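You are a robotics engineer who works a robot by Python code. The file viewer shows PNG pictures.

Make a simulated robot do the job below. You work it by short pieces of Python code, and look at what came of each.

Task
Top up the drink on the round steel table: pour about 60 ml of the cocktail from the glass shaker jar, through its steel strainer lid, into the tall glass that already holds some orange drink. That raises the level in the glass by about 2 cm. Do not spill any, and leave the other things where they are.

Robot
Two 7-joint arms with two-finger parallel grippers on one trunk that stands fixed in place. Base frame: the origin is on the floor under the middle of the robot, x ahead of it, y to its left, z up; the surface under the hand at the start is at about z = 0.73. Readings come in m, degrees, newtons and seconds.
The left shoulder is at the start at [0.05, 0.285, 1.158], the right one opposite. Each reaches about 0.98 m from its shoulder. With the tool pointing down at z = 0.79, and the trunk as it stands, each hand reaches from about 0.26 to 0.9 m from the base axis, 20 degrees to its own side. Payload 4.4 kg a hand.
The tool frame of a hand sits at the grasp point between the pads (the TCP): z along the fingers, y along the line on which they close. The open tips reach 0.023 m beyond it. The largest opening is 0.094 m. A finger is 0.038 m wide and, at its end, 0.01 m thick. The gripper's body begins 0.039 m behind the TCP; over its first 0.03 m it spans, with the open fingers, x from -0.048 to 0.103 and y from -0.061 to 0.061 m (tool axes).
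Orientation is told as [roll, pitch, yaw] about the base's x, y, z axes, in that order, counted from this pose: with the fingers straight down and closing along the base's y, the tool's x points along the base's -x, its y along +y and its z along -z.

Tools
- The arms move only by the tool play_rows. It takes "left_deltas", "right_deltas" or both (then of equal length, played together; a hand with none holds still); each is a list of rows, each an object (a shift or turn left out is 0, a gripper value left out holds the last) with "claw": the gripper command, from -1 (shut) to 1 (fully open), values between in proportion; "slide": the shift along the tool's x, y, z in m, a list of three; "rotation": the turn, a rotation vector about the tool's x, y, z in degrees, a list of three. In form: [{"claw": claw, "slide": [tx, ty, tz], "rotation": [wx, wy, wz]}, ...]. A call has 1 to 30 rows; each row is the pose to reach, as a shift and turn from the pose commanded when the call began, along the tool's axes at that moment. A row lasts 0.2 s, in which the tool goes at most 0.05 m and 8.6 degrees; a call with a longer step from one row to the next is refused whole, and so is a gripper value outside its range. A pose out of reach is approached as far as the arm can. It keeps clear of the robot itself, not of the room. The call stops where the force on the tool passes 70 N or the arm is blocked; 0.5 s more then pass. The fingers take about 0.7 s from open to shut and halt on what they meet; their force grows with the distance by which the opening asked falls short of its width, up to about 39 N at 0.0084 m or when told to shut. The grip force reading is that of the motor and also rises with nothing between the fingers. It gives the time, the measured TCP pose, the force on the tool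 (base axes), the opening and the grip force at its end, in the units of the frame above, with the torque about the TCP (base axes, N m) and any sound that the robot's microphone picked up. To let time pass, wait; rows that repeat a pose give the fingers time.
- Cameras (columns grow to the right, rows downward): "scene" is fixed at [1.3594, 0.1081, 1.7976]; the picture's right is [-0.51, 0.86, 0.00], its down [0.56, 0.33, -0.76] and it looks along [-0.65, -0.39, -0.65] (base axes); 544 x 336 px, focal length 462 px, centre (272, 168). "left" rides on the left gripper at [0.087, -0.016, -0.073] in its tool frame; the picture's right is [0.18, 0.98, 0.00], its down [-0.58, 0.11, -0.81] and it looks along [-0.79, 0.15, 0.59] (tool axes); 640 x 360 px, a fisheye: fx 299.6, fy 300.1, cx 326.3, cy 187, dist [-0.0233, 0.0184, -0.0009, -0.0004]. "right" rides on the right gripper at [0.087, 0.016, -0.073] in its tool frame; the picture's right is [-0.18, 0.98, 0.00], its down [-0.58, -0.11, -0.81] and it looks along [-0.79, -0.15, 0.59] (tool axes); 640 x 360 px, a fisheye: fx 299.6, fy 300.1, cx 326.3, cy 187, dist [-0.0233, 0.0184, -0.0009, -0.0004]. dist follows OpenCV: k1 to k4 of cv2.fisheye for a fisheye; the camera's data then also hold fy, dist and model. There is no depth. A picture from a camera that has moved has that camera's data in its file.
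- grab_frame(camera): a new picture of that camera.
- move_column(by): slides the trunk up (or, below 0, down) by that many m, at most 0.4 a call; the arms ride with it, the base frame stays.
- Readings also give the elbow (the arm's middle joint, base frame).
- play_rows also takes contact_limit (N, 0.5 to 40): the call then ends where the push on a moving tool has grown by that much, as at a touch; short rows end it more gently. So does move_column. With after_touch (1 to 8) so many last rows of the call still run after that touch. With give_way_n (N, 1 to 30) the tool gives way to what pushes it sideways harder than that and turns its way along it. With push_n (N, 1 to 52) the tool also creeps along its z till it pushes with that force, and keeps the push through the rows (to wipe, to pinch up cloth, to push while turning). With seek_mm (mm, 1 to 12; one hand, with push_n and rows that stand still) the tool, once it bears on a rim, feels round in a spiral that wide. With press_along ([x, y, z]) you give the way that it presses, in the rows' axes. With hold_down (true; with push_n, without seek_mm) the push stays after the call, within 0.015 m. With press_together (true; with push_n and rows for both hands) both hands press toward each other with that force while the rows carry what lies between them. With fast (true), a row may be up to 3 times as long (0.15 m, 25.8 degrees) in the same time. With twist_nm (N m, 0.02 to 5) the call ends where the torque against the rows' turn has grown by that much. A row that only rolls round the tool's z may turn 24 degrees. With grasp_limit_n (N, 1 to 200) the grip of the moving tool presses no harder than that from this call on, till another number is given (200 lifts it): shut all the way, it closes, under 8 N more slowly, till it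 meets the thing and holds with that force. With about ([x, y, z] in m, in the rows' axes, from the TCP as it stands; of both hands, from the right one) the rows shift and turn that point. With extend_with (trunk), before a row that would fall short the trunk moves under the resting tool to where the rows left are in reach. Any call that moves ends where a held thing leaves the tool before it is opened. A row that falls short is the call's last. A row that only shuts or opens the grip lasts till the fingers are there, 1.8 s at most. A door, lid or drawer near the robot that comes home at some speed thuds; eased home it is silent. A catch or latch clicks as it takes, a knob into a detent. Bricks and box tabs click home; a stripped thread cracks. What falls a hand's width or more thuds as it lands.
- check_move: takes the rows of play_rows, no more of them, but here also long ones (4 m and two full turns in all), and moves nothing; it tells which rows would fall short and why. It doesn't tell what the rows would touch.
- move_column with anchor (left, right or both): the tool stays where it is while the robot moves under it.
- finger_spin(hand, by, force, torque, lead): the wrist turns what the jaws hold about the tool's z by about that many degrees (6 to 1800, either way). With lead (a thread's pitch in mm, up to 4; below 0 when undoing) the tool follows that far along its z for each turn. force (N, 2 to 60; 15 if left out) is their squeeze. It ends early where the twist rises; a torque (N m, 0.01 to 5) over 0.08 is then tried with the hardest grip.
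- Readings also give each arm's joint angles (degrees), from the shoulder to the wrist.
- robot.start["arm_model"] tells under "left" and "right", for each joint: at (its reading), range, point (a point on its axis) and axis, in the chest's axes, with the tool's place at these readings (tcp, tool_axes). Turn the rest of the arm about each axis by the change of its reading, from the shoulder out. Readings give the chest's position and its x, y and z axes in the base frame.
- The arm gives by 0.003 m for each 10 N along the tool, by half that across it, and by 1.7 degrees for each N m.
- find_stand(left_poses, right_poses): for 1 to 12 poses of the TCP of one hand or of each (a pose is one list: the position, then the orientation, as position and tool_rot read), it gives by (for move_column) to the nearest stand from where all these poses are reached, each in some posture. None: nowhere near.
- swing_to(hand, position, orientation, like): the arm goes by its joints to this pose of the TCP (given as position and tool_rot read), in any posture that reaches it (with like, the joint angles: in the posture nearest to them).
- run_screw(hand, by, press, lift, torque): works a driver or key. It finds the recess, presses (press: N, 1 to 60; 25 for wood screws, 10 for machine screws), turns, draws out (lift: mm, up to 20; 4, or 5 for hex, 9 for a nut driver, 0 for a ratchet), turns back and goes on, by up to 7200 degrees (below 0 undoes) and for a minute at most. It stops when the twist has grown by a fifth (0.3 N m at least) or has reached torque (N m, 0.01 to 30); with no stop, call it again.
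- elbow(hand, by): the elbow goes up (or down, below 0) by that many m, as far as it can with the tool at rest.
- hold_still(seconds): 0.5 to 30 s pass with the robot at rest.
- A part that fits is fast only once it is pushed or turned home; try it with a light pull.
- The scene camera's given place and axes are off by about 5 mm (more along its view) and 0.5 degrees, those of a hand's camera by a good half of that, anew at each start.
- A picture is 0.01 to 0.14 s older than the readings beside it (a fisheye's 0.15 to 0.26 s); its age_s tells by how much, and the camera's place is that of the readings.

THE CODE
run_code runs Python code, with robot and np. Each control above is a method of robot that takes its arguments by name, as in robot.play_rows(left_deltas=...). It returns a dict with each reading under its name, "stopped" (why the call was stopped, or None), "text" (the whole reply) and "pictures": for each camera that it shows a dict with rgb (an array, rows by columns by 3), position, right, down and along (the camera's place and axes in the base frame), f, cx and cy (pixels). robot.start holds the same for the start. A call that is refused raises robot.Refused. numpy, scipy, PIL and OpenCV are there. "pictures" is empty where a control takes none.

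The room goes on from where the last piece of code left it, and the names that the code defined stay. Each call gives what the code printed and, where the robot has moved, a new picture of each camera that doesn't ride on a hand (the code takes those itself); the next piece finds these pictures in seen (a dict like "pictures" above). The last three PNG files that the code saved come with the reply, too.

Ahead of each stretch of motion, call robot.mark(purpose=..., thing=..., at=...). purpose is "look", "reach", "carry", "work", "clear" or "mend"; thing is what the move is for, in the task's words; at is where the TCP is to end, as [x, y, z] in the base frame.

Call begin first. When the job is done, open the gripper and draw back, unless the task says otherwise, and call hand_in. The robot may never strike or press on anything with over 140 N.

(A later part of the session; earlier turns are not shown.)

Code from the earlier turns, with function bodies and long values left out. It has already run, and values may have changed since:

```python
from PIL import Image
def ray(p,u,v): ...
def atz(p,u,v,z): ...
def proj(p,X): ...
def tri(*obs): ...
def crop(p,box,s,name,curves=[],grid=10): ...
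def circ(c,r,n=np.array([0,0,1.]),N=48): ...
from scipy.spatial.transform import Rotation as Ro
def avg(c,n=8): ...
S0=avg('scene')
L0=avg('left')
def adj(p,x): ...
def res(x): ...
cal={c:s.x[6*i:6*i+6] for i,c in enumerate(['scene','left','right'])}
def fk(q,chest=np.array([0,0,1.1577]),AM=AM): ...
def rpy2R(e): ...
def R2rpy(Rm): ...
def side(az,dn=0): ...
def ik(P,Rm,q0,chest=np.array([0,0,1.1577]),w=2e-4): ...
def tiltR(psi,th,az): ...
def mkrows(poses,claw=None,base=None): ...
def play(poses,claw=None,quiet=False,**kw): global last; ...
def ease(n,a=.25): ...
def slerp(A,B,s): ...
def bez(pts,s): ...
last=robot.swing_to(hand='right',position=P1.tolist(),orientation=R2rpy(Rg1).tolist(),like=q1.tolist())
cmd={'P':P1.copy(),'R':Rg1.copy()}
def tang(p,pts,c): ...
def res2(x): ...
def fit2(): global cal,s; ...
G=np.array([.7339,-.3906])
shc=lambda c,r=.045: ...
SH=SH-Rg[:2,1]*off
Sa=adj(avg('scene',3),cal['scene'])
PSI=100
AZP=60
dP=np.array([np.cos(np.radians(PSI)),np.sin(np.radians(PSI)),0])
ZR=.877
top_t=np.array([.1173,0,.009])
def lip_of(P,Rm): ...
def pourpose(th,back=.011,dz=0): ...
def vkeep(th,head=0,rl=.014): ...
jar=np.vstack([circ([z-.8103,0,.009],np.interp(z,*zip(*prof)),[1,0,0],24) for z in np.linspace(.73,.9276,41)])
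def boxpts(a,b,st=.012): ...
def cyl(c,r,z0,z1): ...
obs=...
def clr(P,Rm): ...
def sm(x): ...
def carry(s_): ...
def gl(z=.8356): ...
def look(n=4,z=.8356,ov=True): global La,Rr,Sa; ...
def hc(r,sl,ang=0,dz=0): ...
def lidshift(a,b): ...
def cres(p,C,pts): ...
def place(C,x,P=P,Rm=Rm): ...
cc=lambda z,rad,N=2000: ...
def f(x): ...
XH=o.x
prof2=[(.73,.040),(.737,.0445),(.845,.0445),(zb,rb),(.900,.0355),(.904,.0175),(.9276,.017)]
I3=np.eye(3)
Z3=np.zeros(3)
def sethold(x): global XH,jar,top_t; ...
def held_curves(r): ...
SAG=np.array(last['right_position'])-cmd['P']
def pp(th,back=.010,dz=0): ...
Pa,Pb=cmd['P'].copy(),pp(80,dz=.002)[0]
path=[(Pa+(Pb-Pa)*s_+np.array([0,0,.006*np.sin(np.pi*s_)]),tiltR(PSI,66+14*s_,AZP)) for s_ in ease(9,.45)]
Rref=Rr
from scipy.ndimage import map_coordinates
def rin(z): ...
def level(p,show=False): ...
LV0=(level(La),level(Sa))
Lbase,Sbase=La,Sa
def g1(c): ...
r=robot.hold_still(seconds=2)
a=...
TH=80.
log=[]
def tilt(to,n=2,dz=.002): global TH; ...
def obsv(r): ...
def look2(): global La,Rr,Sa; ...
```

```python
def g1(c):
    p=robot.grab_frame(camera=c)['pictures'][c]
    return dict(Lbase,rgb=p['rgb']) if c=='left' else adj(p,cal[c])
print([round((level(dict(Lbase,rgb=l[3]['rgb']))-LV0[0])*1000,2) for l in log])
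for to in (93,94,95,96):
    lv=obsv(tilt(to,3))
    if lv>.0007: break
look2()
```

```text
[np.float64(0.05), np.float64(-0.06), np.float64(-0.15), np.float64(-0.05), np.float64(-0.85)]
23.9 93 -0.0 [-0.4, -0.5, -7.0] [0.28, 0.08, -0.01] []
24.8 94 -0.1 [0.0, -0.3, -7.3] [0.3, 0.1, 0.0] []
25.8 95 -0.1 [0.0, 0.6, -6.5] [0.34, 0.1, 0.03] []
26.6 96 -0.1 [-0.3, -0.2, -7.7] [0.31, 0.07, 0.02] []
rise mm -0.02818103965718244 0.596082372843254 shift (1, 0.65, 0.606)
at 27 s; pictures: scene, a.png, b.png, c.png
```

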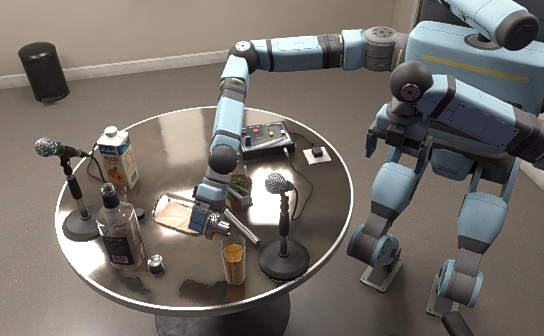

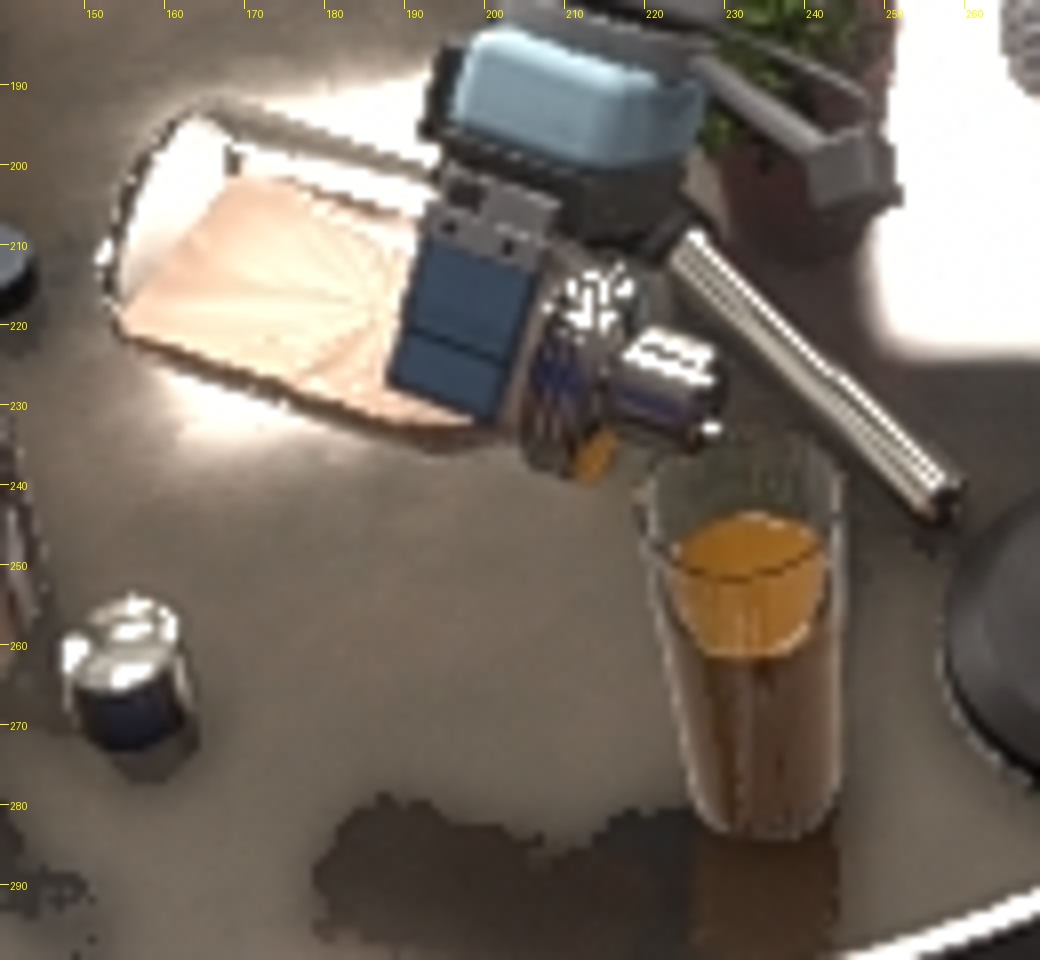

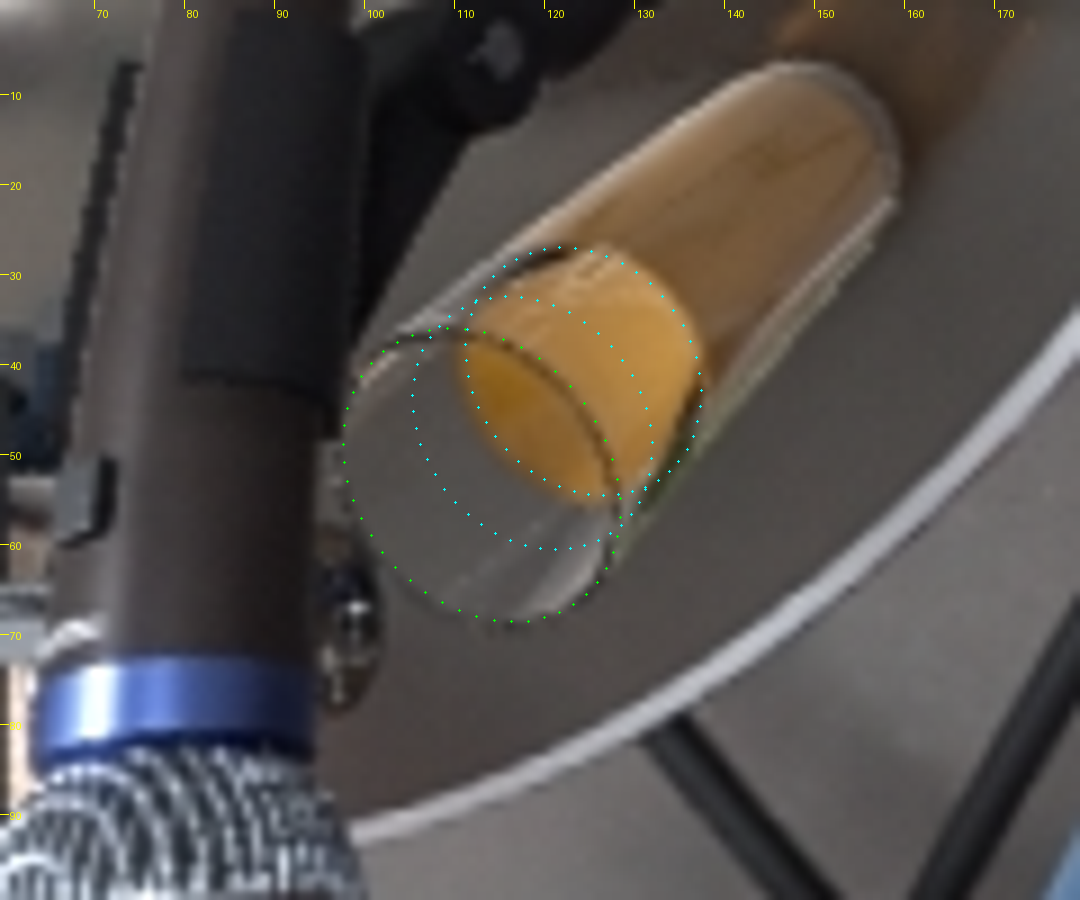

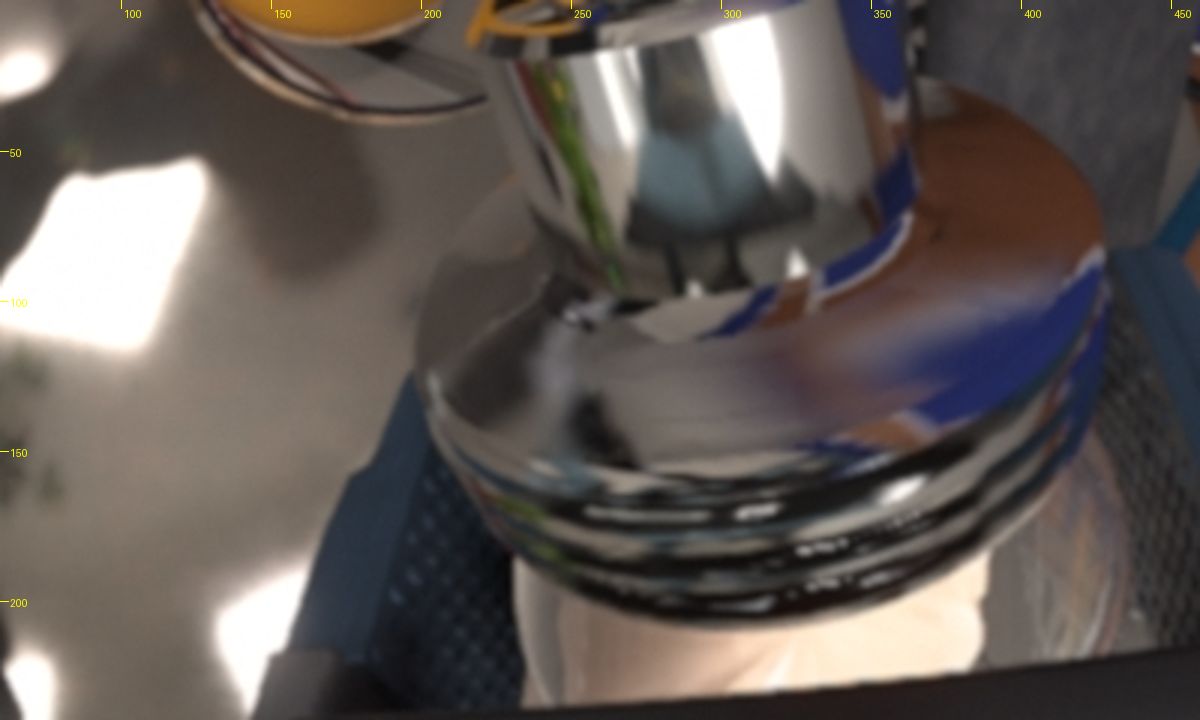

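```python
def caps(a,b,r):
    a,b=np.array(a),np.array(b)
    def f(X):
        t=np.clip((X-a)@(b-a)/((b-a)@(b-a)),0,1);return (np.linalg.norm(X-a-np.outer(t,b-a),axis=1)-r).min()
    return f
obs['mic']=caps([.6765,-.2955,1.082],[.52,-.305,1.0],.028);obs['stand']=cyl([.622,-.30],.018,.73,1.04)
for t in (96,100,105,110,120): print(t,clr(*pp(t,dz=.002)))
for to in (97,98,99,100,101):
    lv=obsv(tilt(to,3))
    if lv>.0007: break
look2()
```

```text
96 {'glass': 0.011, 'plant': 0.047, 'bottle': 0.061, 'mic': 0.075, 'stand': 0.062}
100 {'glass': 0.012, 'plant': 0.049, 'bottle': 0.062, 'mic': 0.074, 'stand': 0.058}
105 {'glass': 0.015, 'plant': 0.054, 'bottle': 0.064, 'mic': 0.072, 'stand': 0.053}
110 {'glass': 0.017, 'plant': 0.058, 'bottle': 0.067, 'mic': 0.056, 'stand': 0.048}
120 {'glass': 0.023, 'plant': 0.065, 'bottle': 0.078, 'mic': 0.025, 'stand': 0.041}
27.6 97 -0.1 [0.5, 0.7, -6.7] [0.3, 0.1, -0.02] []
28.5 98 -0.0 [0.1, -0.9, -6.0] [0.27, 0.1, -0.01] []
29.4 99 -0.1 [0.4, 0.6, -6.2] [0.34, 0.07, 0.01] []
30.3 100 -0.0 [0.2, -0.3, -7.5] [0.3, 0.09, -0.03] []
31.2 101 -0.1 [-0.8, 0.4, -6.6] [0.31, 0.09, 0.0] []
rise mm 0.08249039156826843 -0.3617076447758327 shift (2, 0.43, 0.607)
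at 31 s; pictures: scene, a.png, b.png, c.png
```

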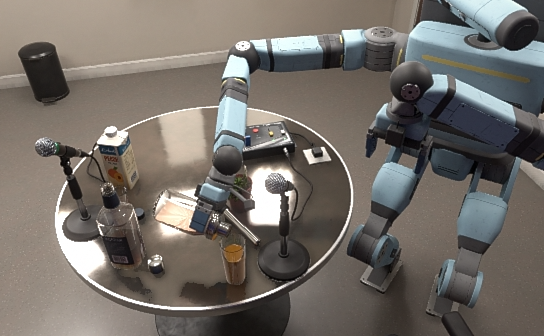

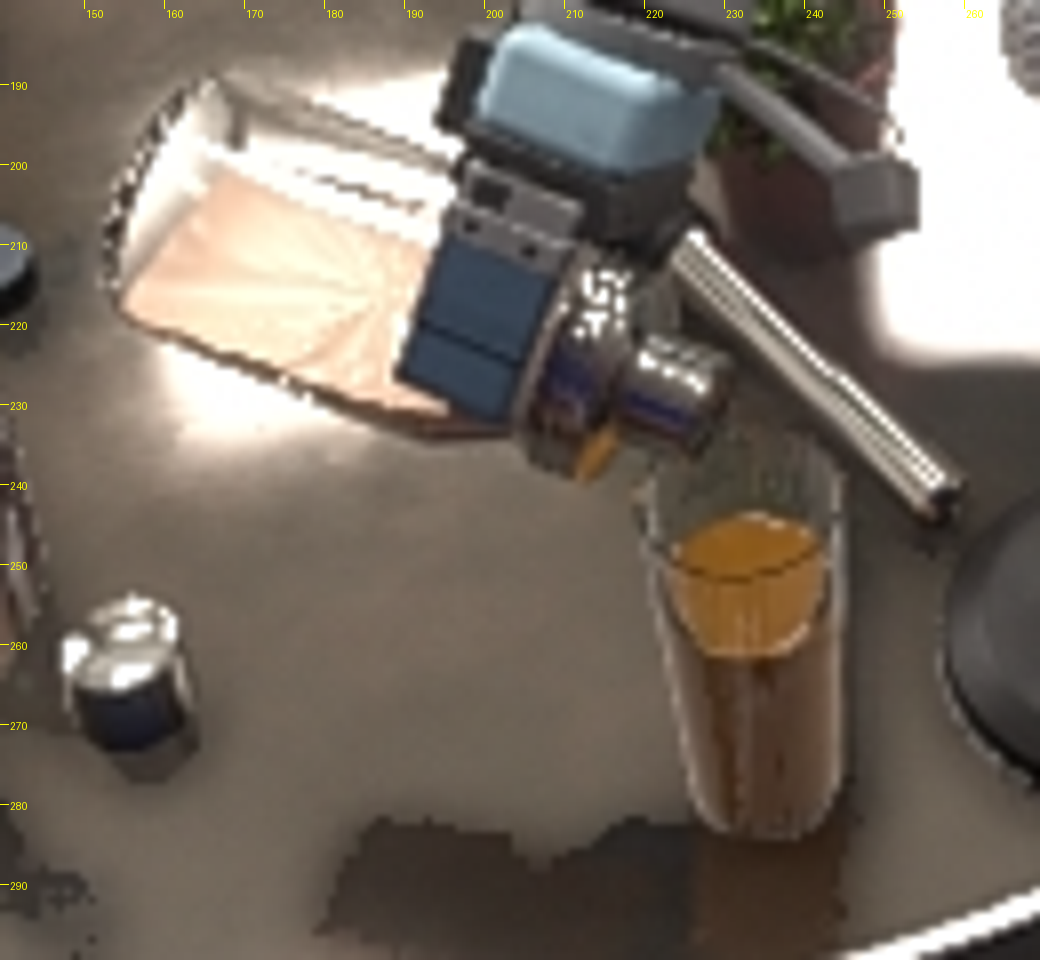

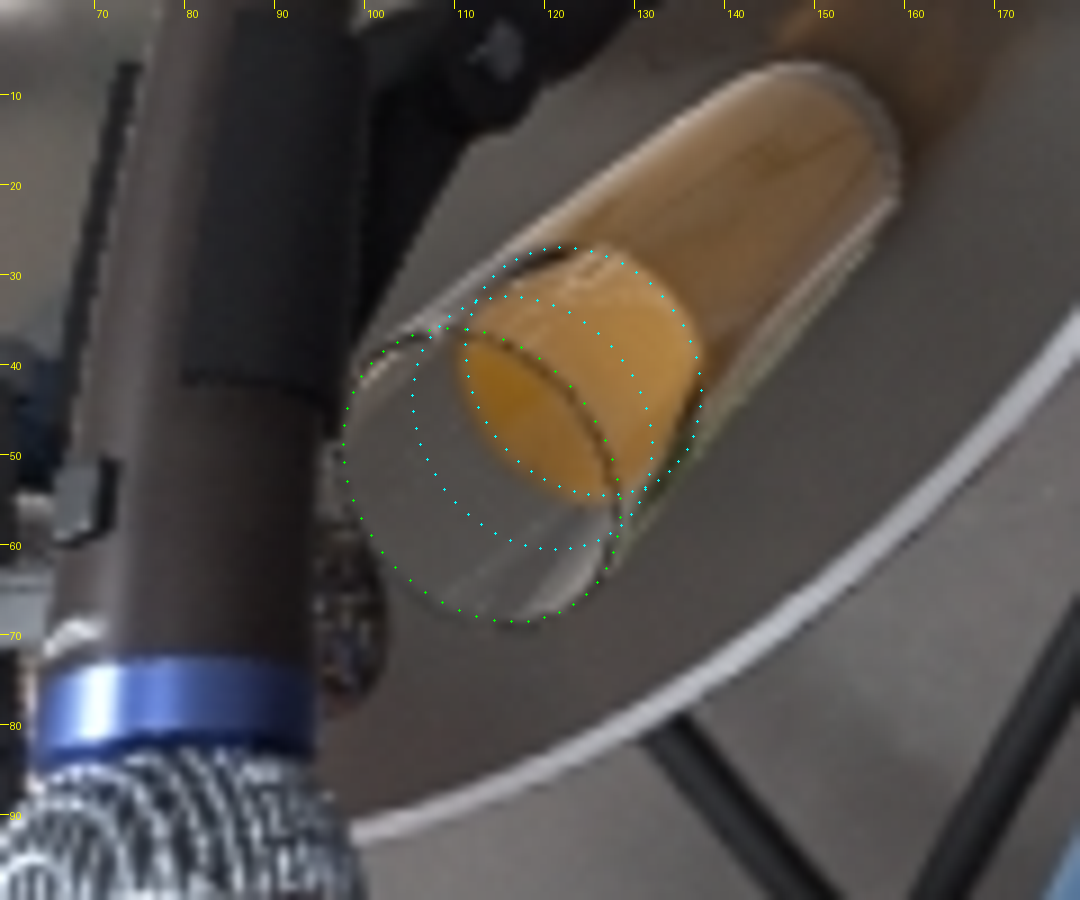

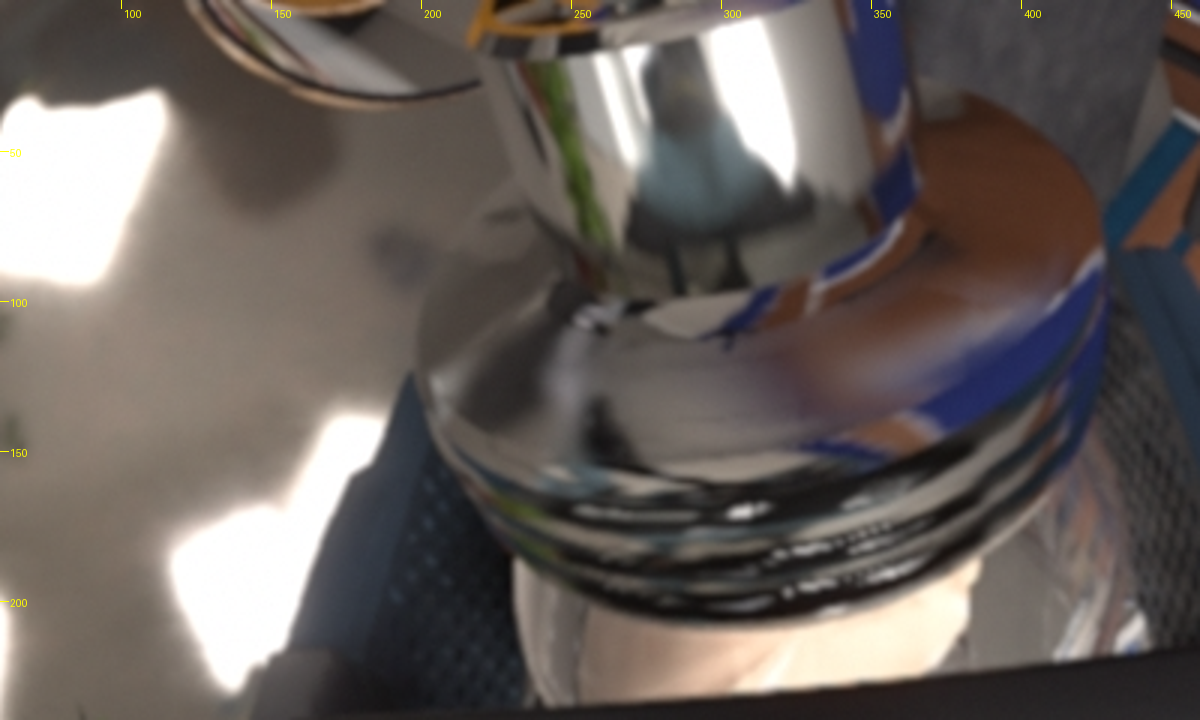

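```python
def pq(th):
    return pp(th,back=np.interp(th,[90,101,104],[.010,.010,.015]),dz=np.interp(th,[90,101,104],[.002,.002,-.007]))
for t in (101,102,104,108,112,116): print(t,clr(*pq(t)))
assert min(clr(*pq(t))['glass'] for t in (101,102,104,108,112,116))>=.009
print(robot.check_move(right_deltas=mkrows([pq(t) for t in (104,108,112,116,120)]))['text'])
def tilt(to,n=2):
    global TH
    ps=[pq(TH+(to-TH)*s_) for s_ in (ease(n,.4) if n>2 else np.arange(1,n+1)/n)];r=play(ps,quiet=True);TH=to;assert not r['stopped'],r['text'];return r
flow=False
for to in (103,104.5,106,107.5,109,110.5):
    lv=obsv(tilt(to,3))
    if lv>.0007: flow=True;break
if flow:
    for i in range(25):
        lv=obsv(robot.hold_still(seconds=.5));rate=(log[-1][2]-log[-2][2])/(log[-1][0]-log[-2][0])
        if lv+max(rate,0)*1.0>.0205: obsv(tilt(85,5));break
        if lv+max(rate,0)*5<.016: break
look2()
```

```text
101 {'glass': 0.012, 'plant': 0.05, 'bottle': 0.062, 'mic': 0.073, 'stand': 0.057}
102 {'glass': 0.011, 'plant': 0.049, 'bottle': 0.061, 'mic': 0.076, 'stand': 0.057}
104 {'glass': 0.011, 'plant': 0.047, 'bottle': 0.059, 'mic': 0.079, 'stand': 0.058}
108 {'glass': 0.013, 'plant': 0.05, 'bottle': 0.061, 'mic': 0.066, 'stand': 0.055}
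112 {'glass': 0.014, 'plant': 0.053, 'bottle': 0.064, 'mic': 0.053, 'stand': 0.051}
116 {'glass': 0.016, 'plant': 0.056, 'bottle': 0.068, 'mic': 0.04, 'stand': 0.048}
every row is in reach
32.1 103 -0.1 [-0.7, -0.3, -6.3] [0.27, 0.1, 0.01] []
33.1 104.5 -0.4 [0.8, 0.2, -6.3] [0.25, 0.05, -0.01] []
33.9 106 1.8 [-0.5, 0.0, -6.4] [0.24, 0.03, -0.02] []
35.1 106 5.7 [0.3, -0.1, -6.4] [0.25, 0.1, -0.02] []
36.3 106 6.2 [-0.7, 0.0, -6.8] [0.26, 0.08, 0.02] []
rise mm 6.173515248482975 5.6420663204351795 shift (0, 0.83, 0.626)
at 37 s; pictures: scene, a.png, b.png, c.png
```

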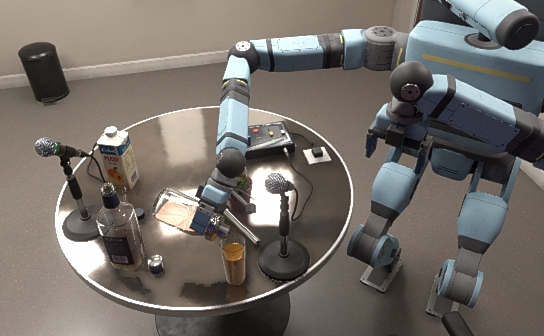

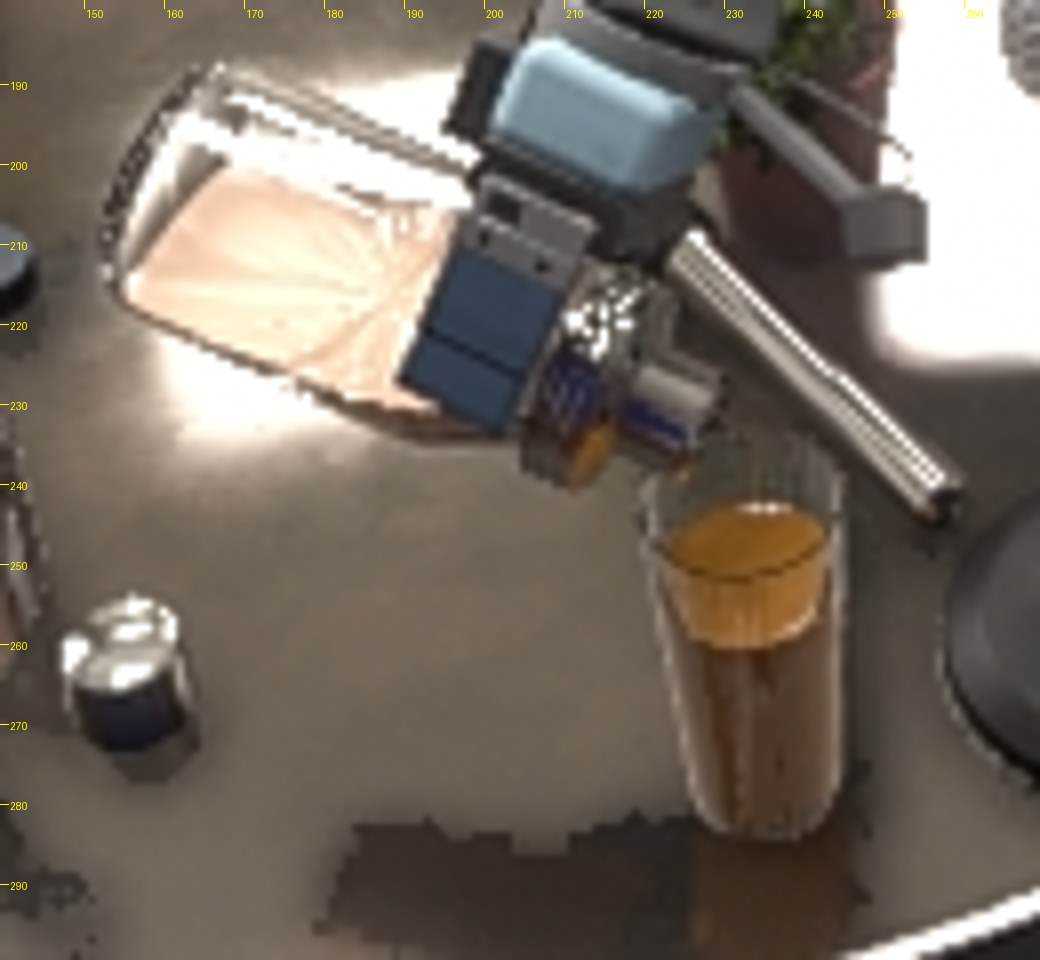

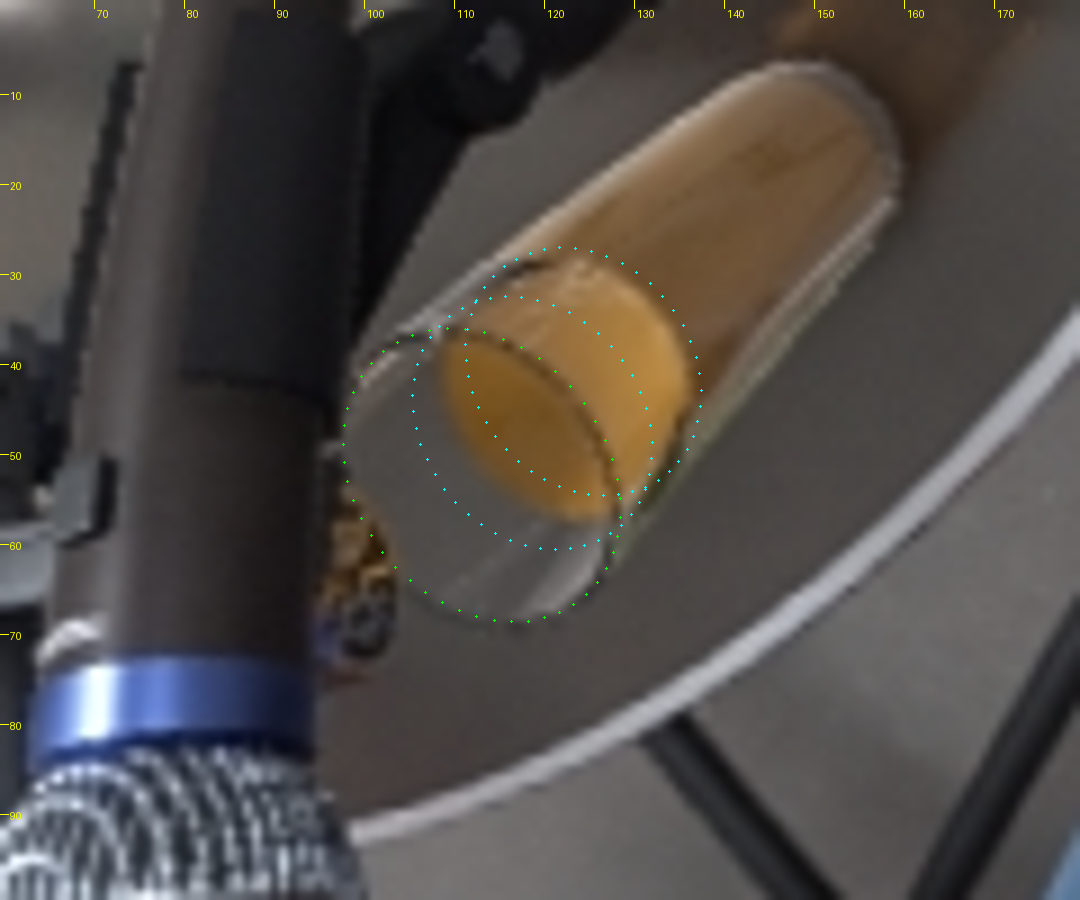

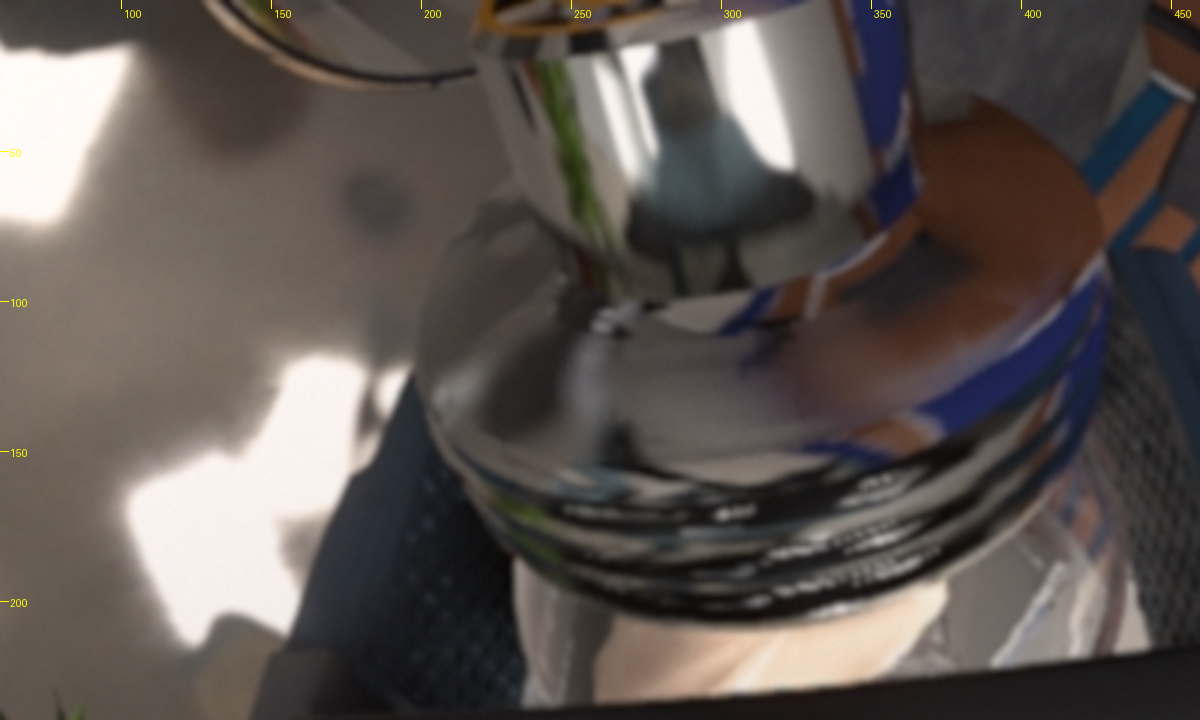

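```python
a=np.hstack([l[3]['rgb'][10:85,88:148] for l in log[-4:]])
Image.fromarray(a).resize((a.shape[1]*7,a.shape[0]*7),Image.BICUBIC).save('a.png')
Sa=adj(avg('scene',3),cal['scene']);crop(Sa,(160,215,290,320),8,'b.png',held_curves(last))
crop(g1('right'),(0,0,640,360),2,'c.png',gl(),grid=50)
print((level(g1('left'))-LV0[0])*1000,lip_of(np.array(last['right_position']),rpy2R(last['right_tool_rot']))-np.r_[G,ZR],last['right_joint angles'])
```

```text
6.400983469228683 [ 0.0025 -0.0153  0.0153] [87.3, 57.8, -101.6, 88.1, -126.7, 46.7, -56.9]
at 37 s; pictures: a.png, b.png, c.png
```

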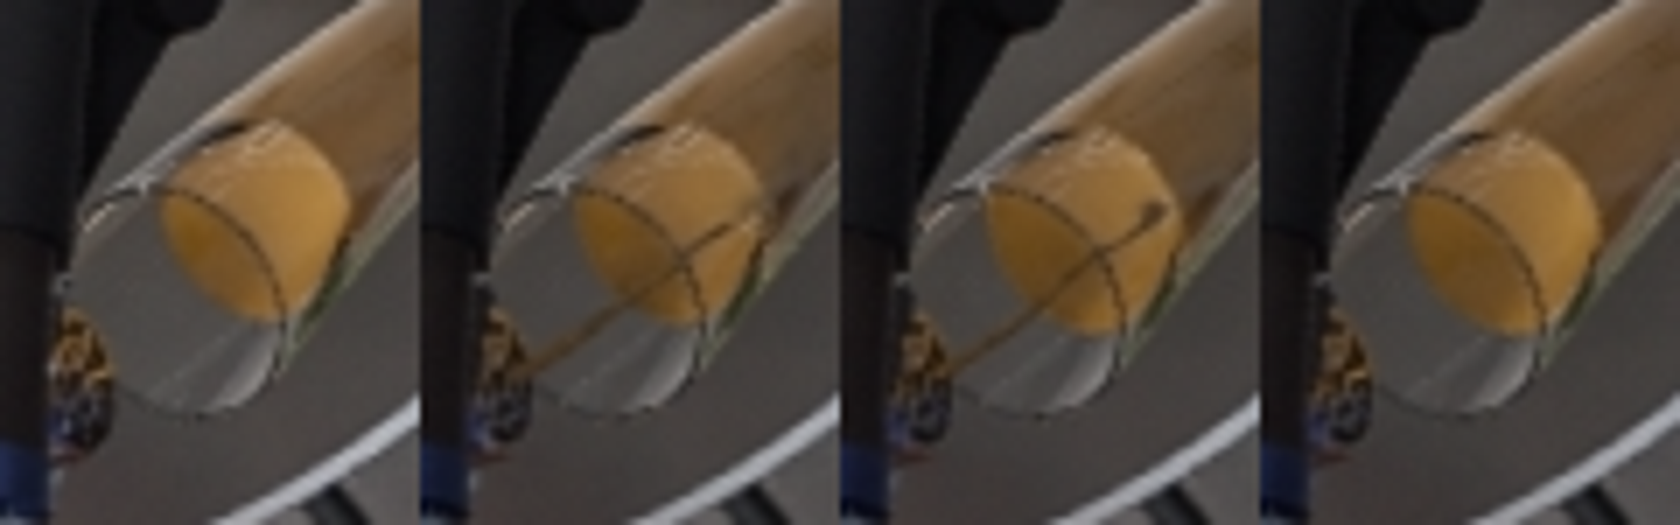

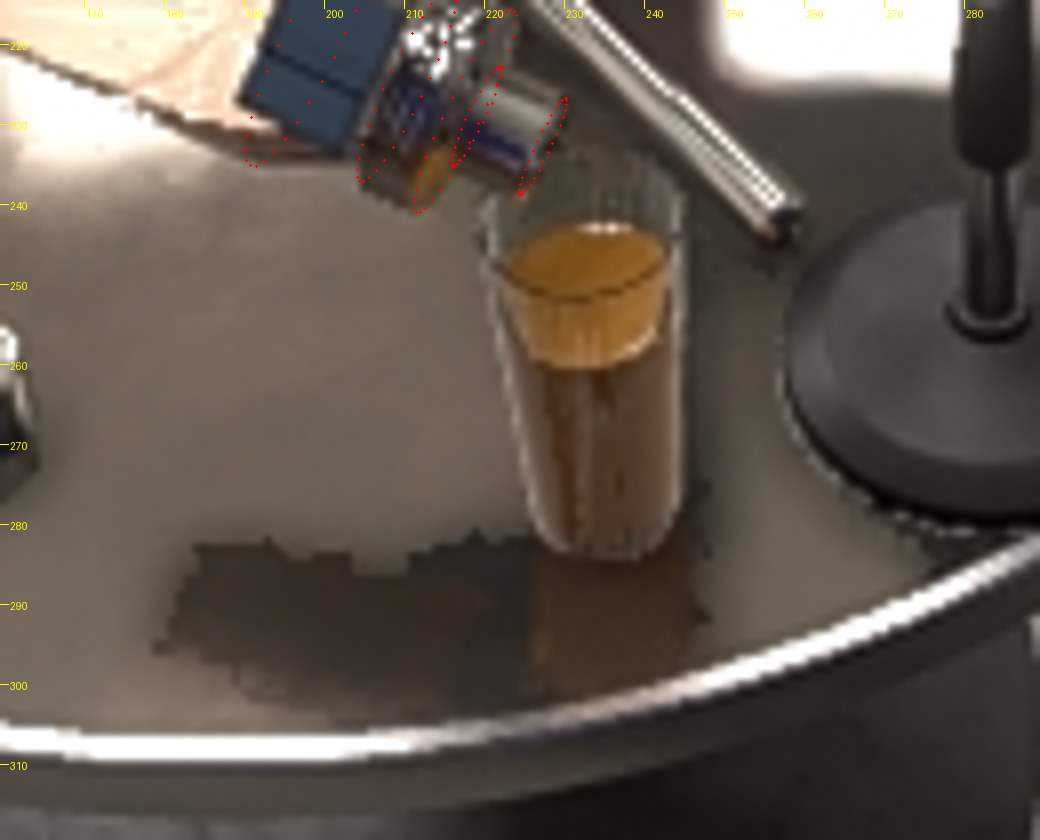

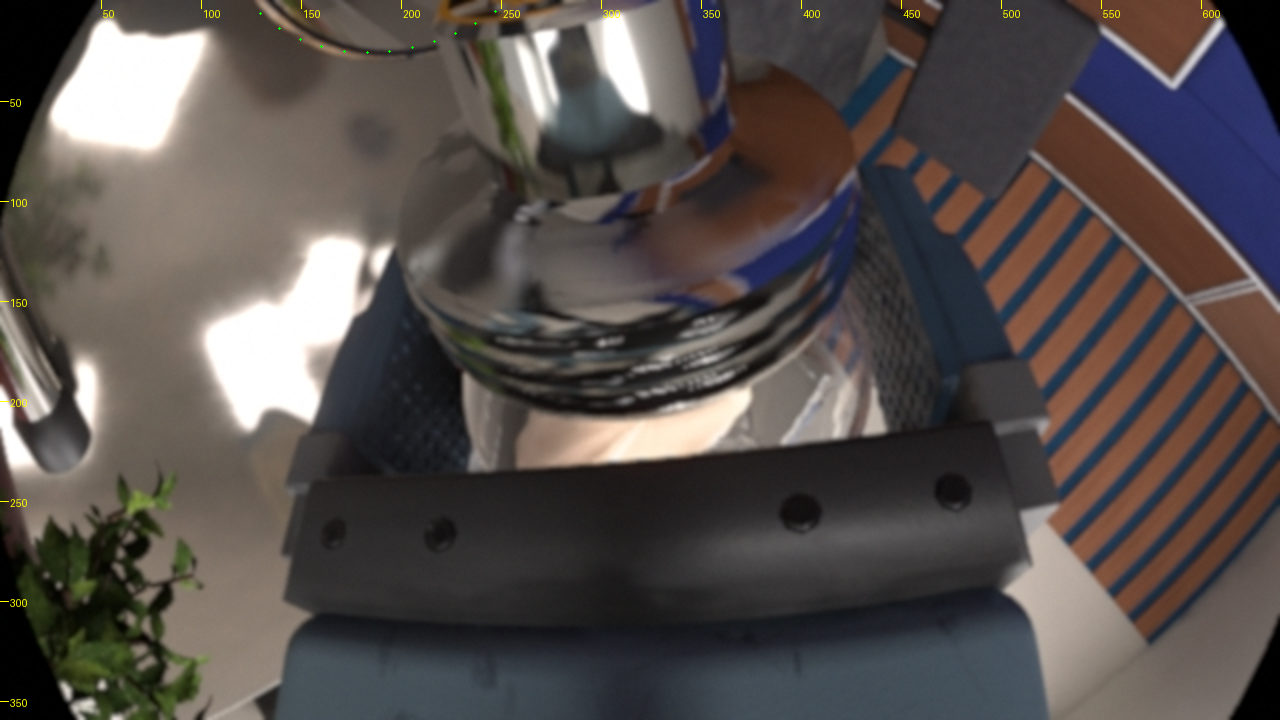

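```python
nP=np.array([dP[1],-dP[0],0])
for u,v,z in ((137.5,40.5,.8375),(132.6,39.8,.8413)):
    X=atz(Lbase,u,v,z)-np.r_[G,z];print(X@dP,X@nP)
for b,dz in ((.020,-.009),(.021,-.011),(.022,-.012)):
    print(b,dz,[clr(*pp(t,b,dz))['glass'] for t in (106,108,112,116)])
P,Rm=np.array(last['right_position']),rpy2R(last['right_tool_rot']);T=P+Rm@top_t;print((T-np.r_[G,ZR])@dP,(T-np.r_[G,ZR])@nP,T[2]-ZR)
tt=np.linspace(0,.115,24)[:,None]
crop(log[-3][3],(88,10,158,85),12,'a.png',[(T+Rm[:,0]*v*tt+np.array([0,0,-4.9])*tt**2,c) for v,c in ((0,'blue'),(.4,'red'))]+gl(.8375))
```

```text
0.030680436583956472 0.004223372172337433
0.02373982629072068 -0.0008226336665738489
0.02 -0.009 [0.014, 0.014, 0.014, 0.014]
0.021 -0.011 [0.012, 0.012, 0.012, 0.012]
0.022 -0.012 [0.011, 0.011, 0.011, 0.011]
-0.0108464758429308 -0.00018463680822580932 0.03166938576173195
at 37 s; pictures: a.png
```

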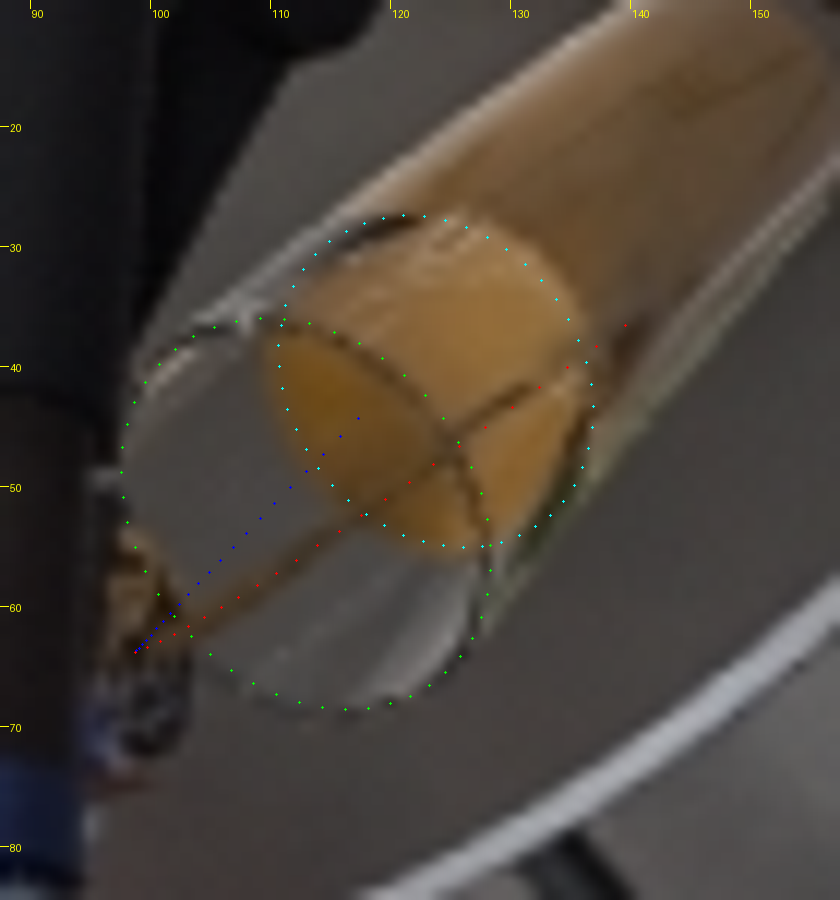

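```python
def pq(th): return pp(th,back=np.interp(th,[85,107,115],[.018,.022,.023]),dz=np.interp(th,[85,100,107],[-.002,-.009,-.012]))
print([(t,clr(*pq(t))['glass']) for t in (80,85,90,95,100,107,115)])
Pa=cmd['P'].copy();Pb,Rb_=pq(107)
robot.mark(purpose='work',thing='pour the cocktail from the shaker jar into the tall glass',at=pq(112)[0].tolist())
r=play([(Pa+(Pb-Pa)*s_,tiltR(PSI,106+s_,AZP)) for s_ in ease(4,.45)],quiet=True);TH=107;lv=obsv(r)
while lv<.0155 and TH<116:
    lv=obsv(tilt(TH+1,4))
for i in range(6):
    rate=(log[-1][2]-log[-2][2])/(log[-1][0]-log[-2][0])
    if lv+max(rate,0)*.7>.0215: obsv(tilt(90,5));break
    if rate<.0008: break
    lv=obsv(robot.hold_still(seconds=.5))
look2()
a=np.hstack([l[3]['rgb'][15:80,92:142] for l in log[-7:]])
Image.fromarray(a).resize((a.shape[1]*5,a.shape[0]*5),Image.BICUBIC).save('c.png')
```

```text
[(80, 0.01), (85, 0.01), (90, 0.011), (95, 0.013), (100, 0.014), (107, 0.011), (115, 0.011)]
37.6 107 9.3 [0.2, 0.1, -5.6] [0.26, 0.05, 0.03] []
39.3 108 14.6 [0.4, -0.7, -6.2] [0.25, 0.04, 0.01] []
40.9 109 18.8 [0.0, -0.2, -5.4] [0.23, 0.06, 0.02] []
42.1 109 21.7 [-0.6, -1.6, -5.7] [0.26, 0.03, -0.02] []
44.0 90 22.0 [-0.9, 0.9, -5.4] [0.3, 0.07, 0.01] []
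rise mm 21.99799088198273 19.37678058273262 shift (4, 1.35, 0.649)
at 44 s; pictures: scene, a.png, b.png, c.png
```

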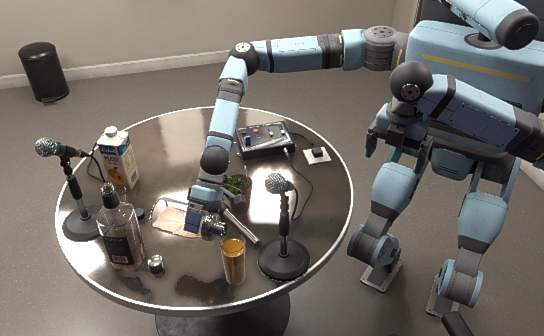

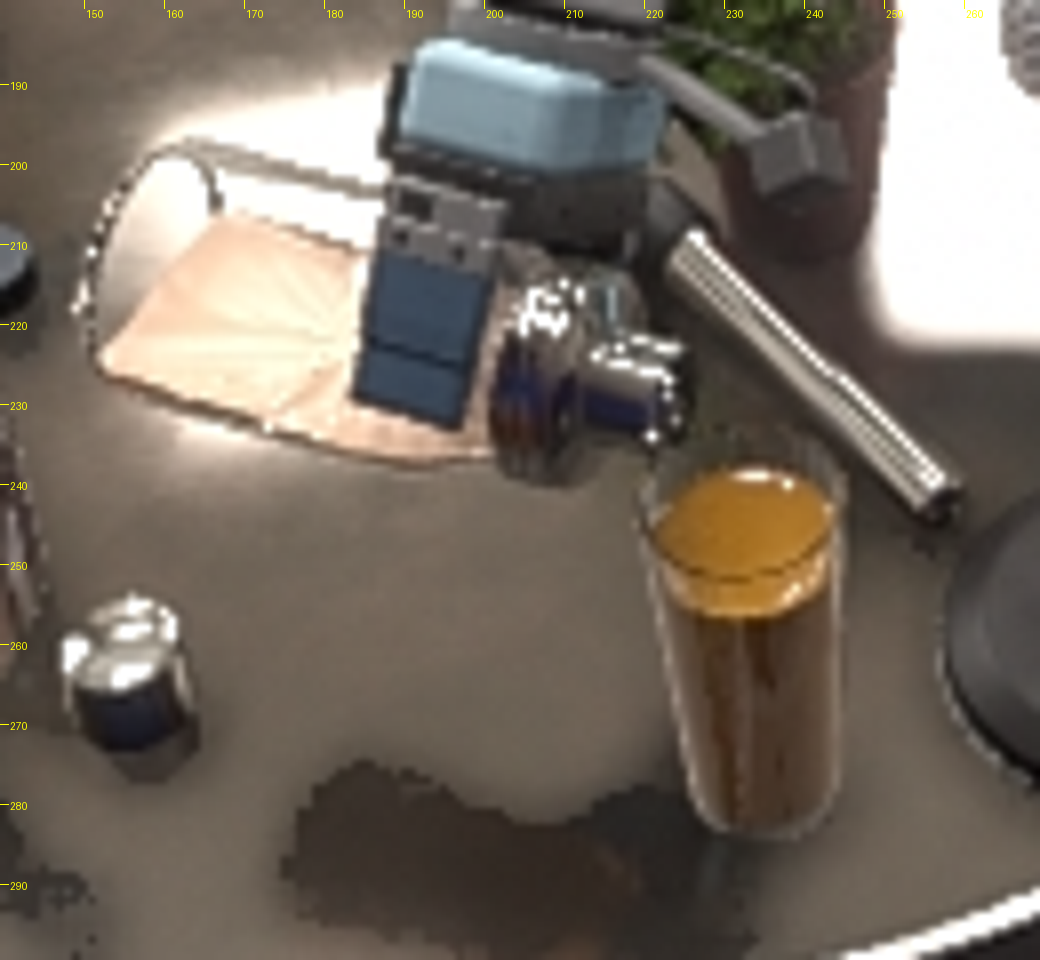

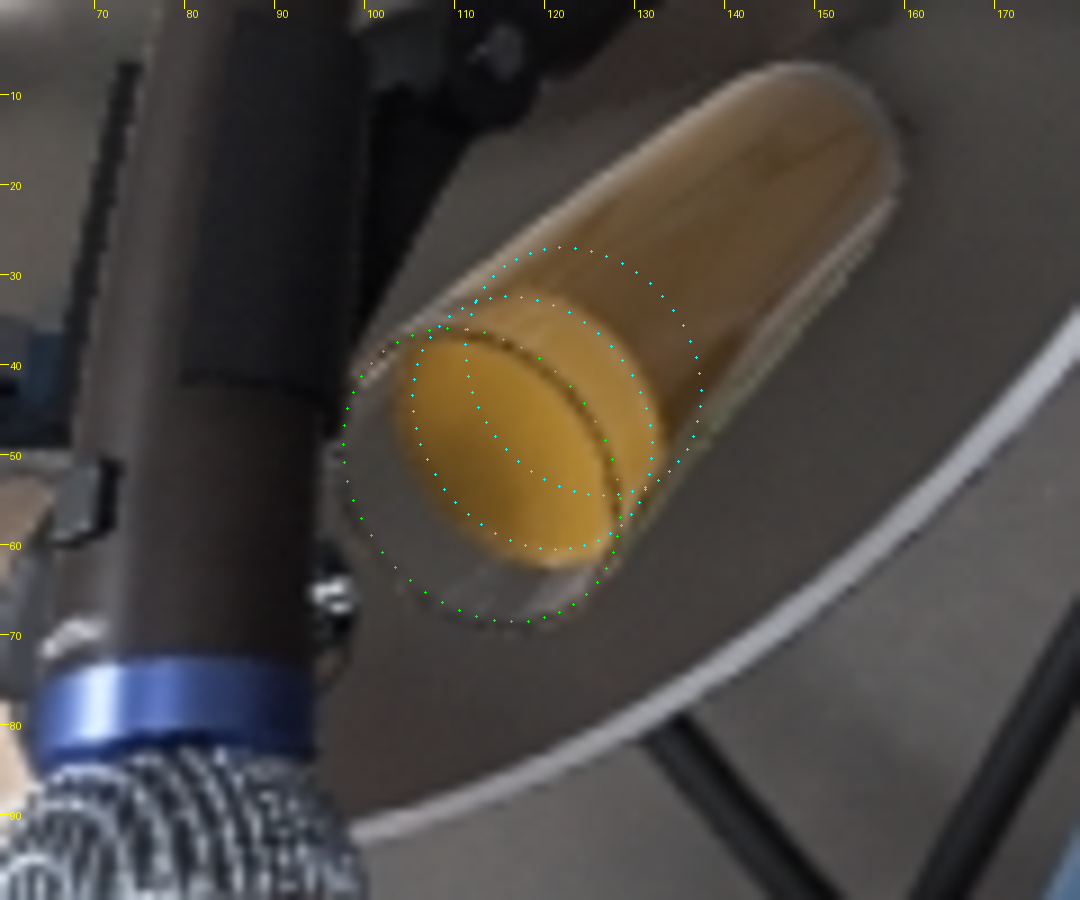

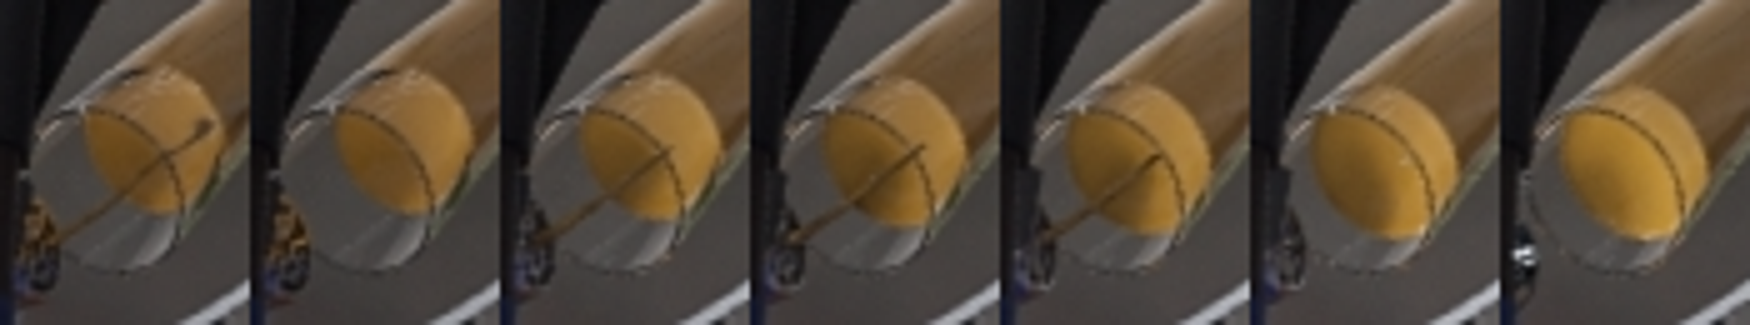

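```python
Sa=adj(avg('scene',3),cal['scene']);Rr=adj(avg('right',4),cal['right'])
crop(Sa,(140,180,250,260),11,'a.png',held_curves(last));crop(Rr,(100,0,560,300),3,'b.png',held_curves(last),grid=20)
print('ml',np.pi*rin(.8356+.0105)**2*.021*1e6)
Q=Ro.from_euler('yz',XH[3:5],degrees=True).as_matrix()
base_t=place(np.array([[.73,0,0]]),XH,Z3,I3)[0]
obs['cap']=cyl([.823,-.603],.022,.73,.775);obs['mud']=caps([.543,-.573,.745],[.60,-.40,.74],.017);obs['bcap']=cyl([.695,-.79],.018,.73,.75)
def stand(th,psi,az,h,c=None,k=1):
    c=SH if c is None else c
    Rm=tiltR(psi,th,az)@slerp(I3,Q.T,k);d=np.array([np.cos(np.radians(psi)),np.sin(np.radians(psi)),0])
    P=np.r_[c,0]+d*.042*(1-np.cos(np.radians(th)))-Rm@base_t
    P[2]+=.73+h-(jar@Rm.T+P)[:,2].min();return P,Rm
c0=(cmd['P']+cmd['R']@base_t-dP*.042)[:2];h0=(jar@cmd['R'].T+cmd['P'])[:,2].min()-.73;print(c0,h0)
def back(s_):
    a=min(1,s_/.62);e=1-(1-a)**2
    return stand(90*(1-s_),100+(48-100)*sm(a),60+(32-60)*sm(s_/.9),h0+(.006-h0)*(1-(1-min(1,s_/.6))**1.3),bez([c0,c0+[-.02,-.06],SH],e),sm(s_/.7))
bpath=[back(s_) for s_ in ease(28,.2)]
q=np.array(last['right_joint angles'])
for P_,R_ in bpath[1::2]:
    q,e=ik(P_,R_,q);u=R_@Q[:,0];print(P_,round(np.degrees(np.arccos(u[2]))),round((jar@R_.T+P_)[:,2].min()-.73,3),round(-R_[2,2],2),list(clr(P_,R_).values()),q.round(0))
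print(list(obs));print(robot.check_move(right_deltas=mkrows(bpath))['text'])
```

```text
ml 57.22476331361138
[ 0.7787 -0.6442] 0.13668451028317952
[ 0.743  -0.4833  0.918 ] 87 0.132 0.77 [0.016, 0.035, 0.045, 0.094, 0.084, 0.091, 0.157, 0.208] [  84.   60.  -98.   83. -103.   38.  -69.]
[ 0.7397 -0.4997  0.9135] 83 0.119 0.77 [0.024, 0.028, 0.03, 0.11, 0.101, 0.081, 0.155, 0.188] [ 83.  61. -96.  81. -96.  38. -73.]
[ 0.7388 -0.5158  0.9061] 76 0.098 0.8 [0.032, 0.025, 0.02, 0.13, 0.122, 0.068, 0.153, 0.167] [ 82.  61. -95.  77. -88.  41. -74.]
[ 0.7415 -0.5262  0.8975] 68 0.075 0.83 [0.041, 0.025, 0.024, 0.145, 0.145, 0.059, 0.151, 0.157] [ 80.  60. -93.  73. -81.  44. -71.]
[ 0.7435 -0.5362  0.8885] 60 0.054 0.82 [0.055, 0.023, 0.036, 0.166, 0.172, 0.057, 0.137, 0.147] [ 78.  59. -91.  68. -73.  47. -67.]
[ 0.741  -0.5488  0.8803] 52 0.035 0.79 [0.069, 0.019, 0.049, 0.193, 0.193, 0.057, 0.116, 0.127] [ 75.  59. -89.  66. -65.  46. -65.]
[ 0.7329 -0.5628  0.873 ] 45 0.019 0.71 [0.079, 0.012, 0.051, 0.219, 0.201, 0.06, 0.099, 0.115] [ 71.  61. -85.  66. -57.  43. -66.]
[ 0.7211 -0.5767  0.8678] 37 0.007 0.61 [0.091, 0.006, 0.048, 0.237, 0.209, 0.064, 0.087, 0.108] [ 65.  64. -80.  67. -48.  38. -71.]
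[ 0.7082 -0.5902  0.8713] 29 0.006 0.5 [0.106, 0.004, 0.047, 0.25, 0.218, 0.071, 0.084, 0.103] [ 58.  67. -72.  70. -38.  33. -80.]
[ 0.6952 -0.6043  0.8732] 21 0.006 0.37 [0.122, 0.004, 0.047, 0.263, 0.228, 0.078, 0.081, 0.098] [ 48.  68. -62.  71. -26.  31. -92.]
[ 0.6822 -0.6185  0.8723] 13 0.006 0.24 [0.14, 0.007, 0.051, 0.276, 0.24, 0.085, 0.08, 0.095] [  38.   68.  -51.   70.  -14.   33. -103.]
[ 0.6709 -0.6311  0.8693] 6 0.006 0.12 [0.157, 0.012, 0.058, 0.286, 0.251, 0.09, 0.079, 0.093] [  31.   66.  -43.   68.   -5.   37. -111.]
[ 0.6643 -0.6384  0.8665] 1 0.006 0.05 [0.167, 0.016, 0.063, 0.291, 0.258, 0.093, 0.079, 0.093] [  28.   65.  -40.   67.   -1.   41. -114.]
[ 0.6621 -0.6408  0.8654] 0 0.006 0.03 [0.171, 0.018, 0.065, 0.292, 0.261, 0.093, 0.079, 0.092] [  27.   65.  -38.   66.    0.   42. -115.]
['glass', 'plant', 'bottle', 'mic', 'stand', 'cap', 'mud', 'bcap']
every row is in reach
at 44 s; pictures: scene, a.png, b.png
```

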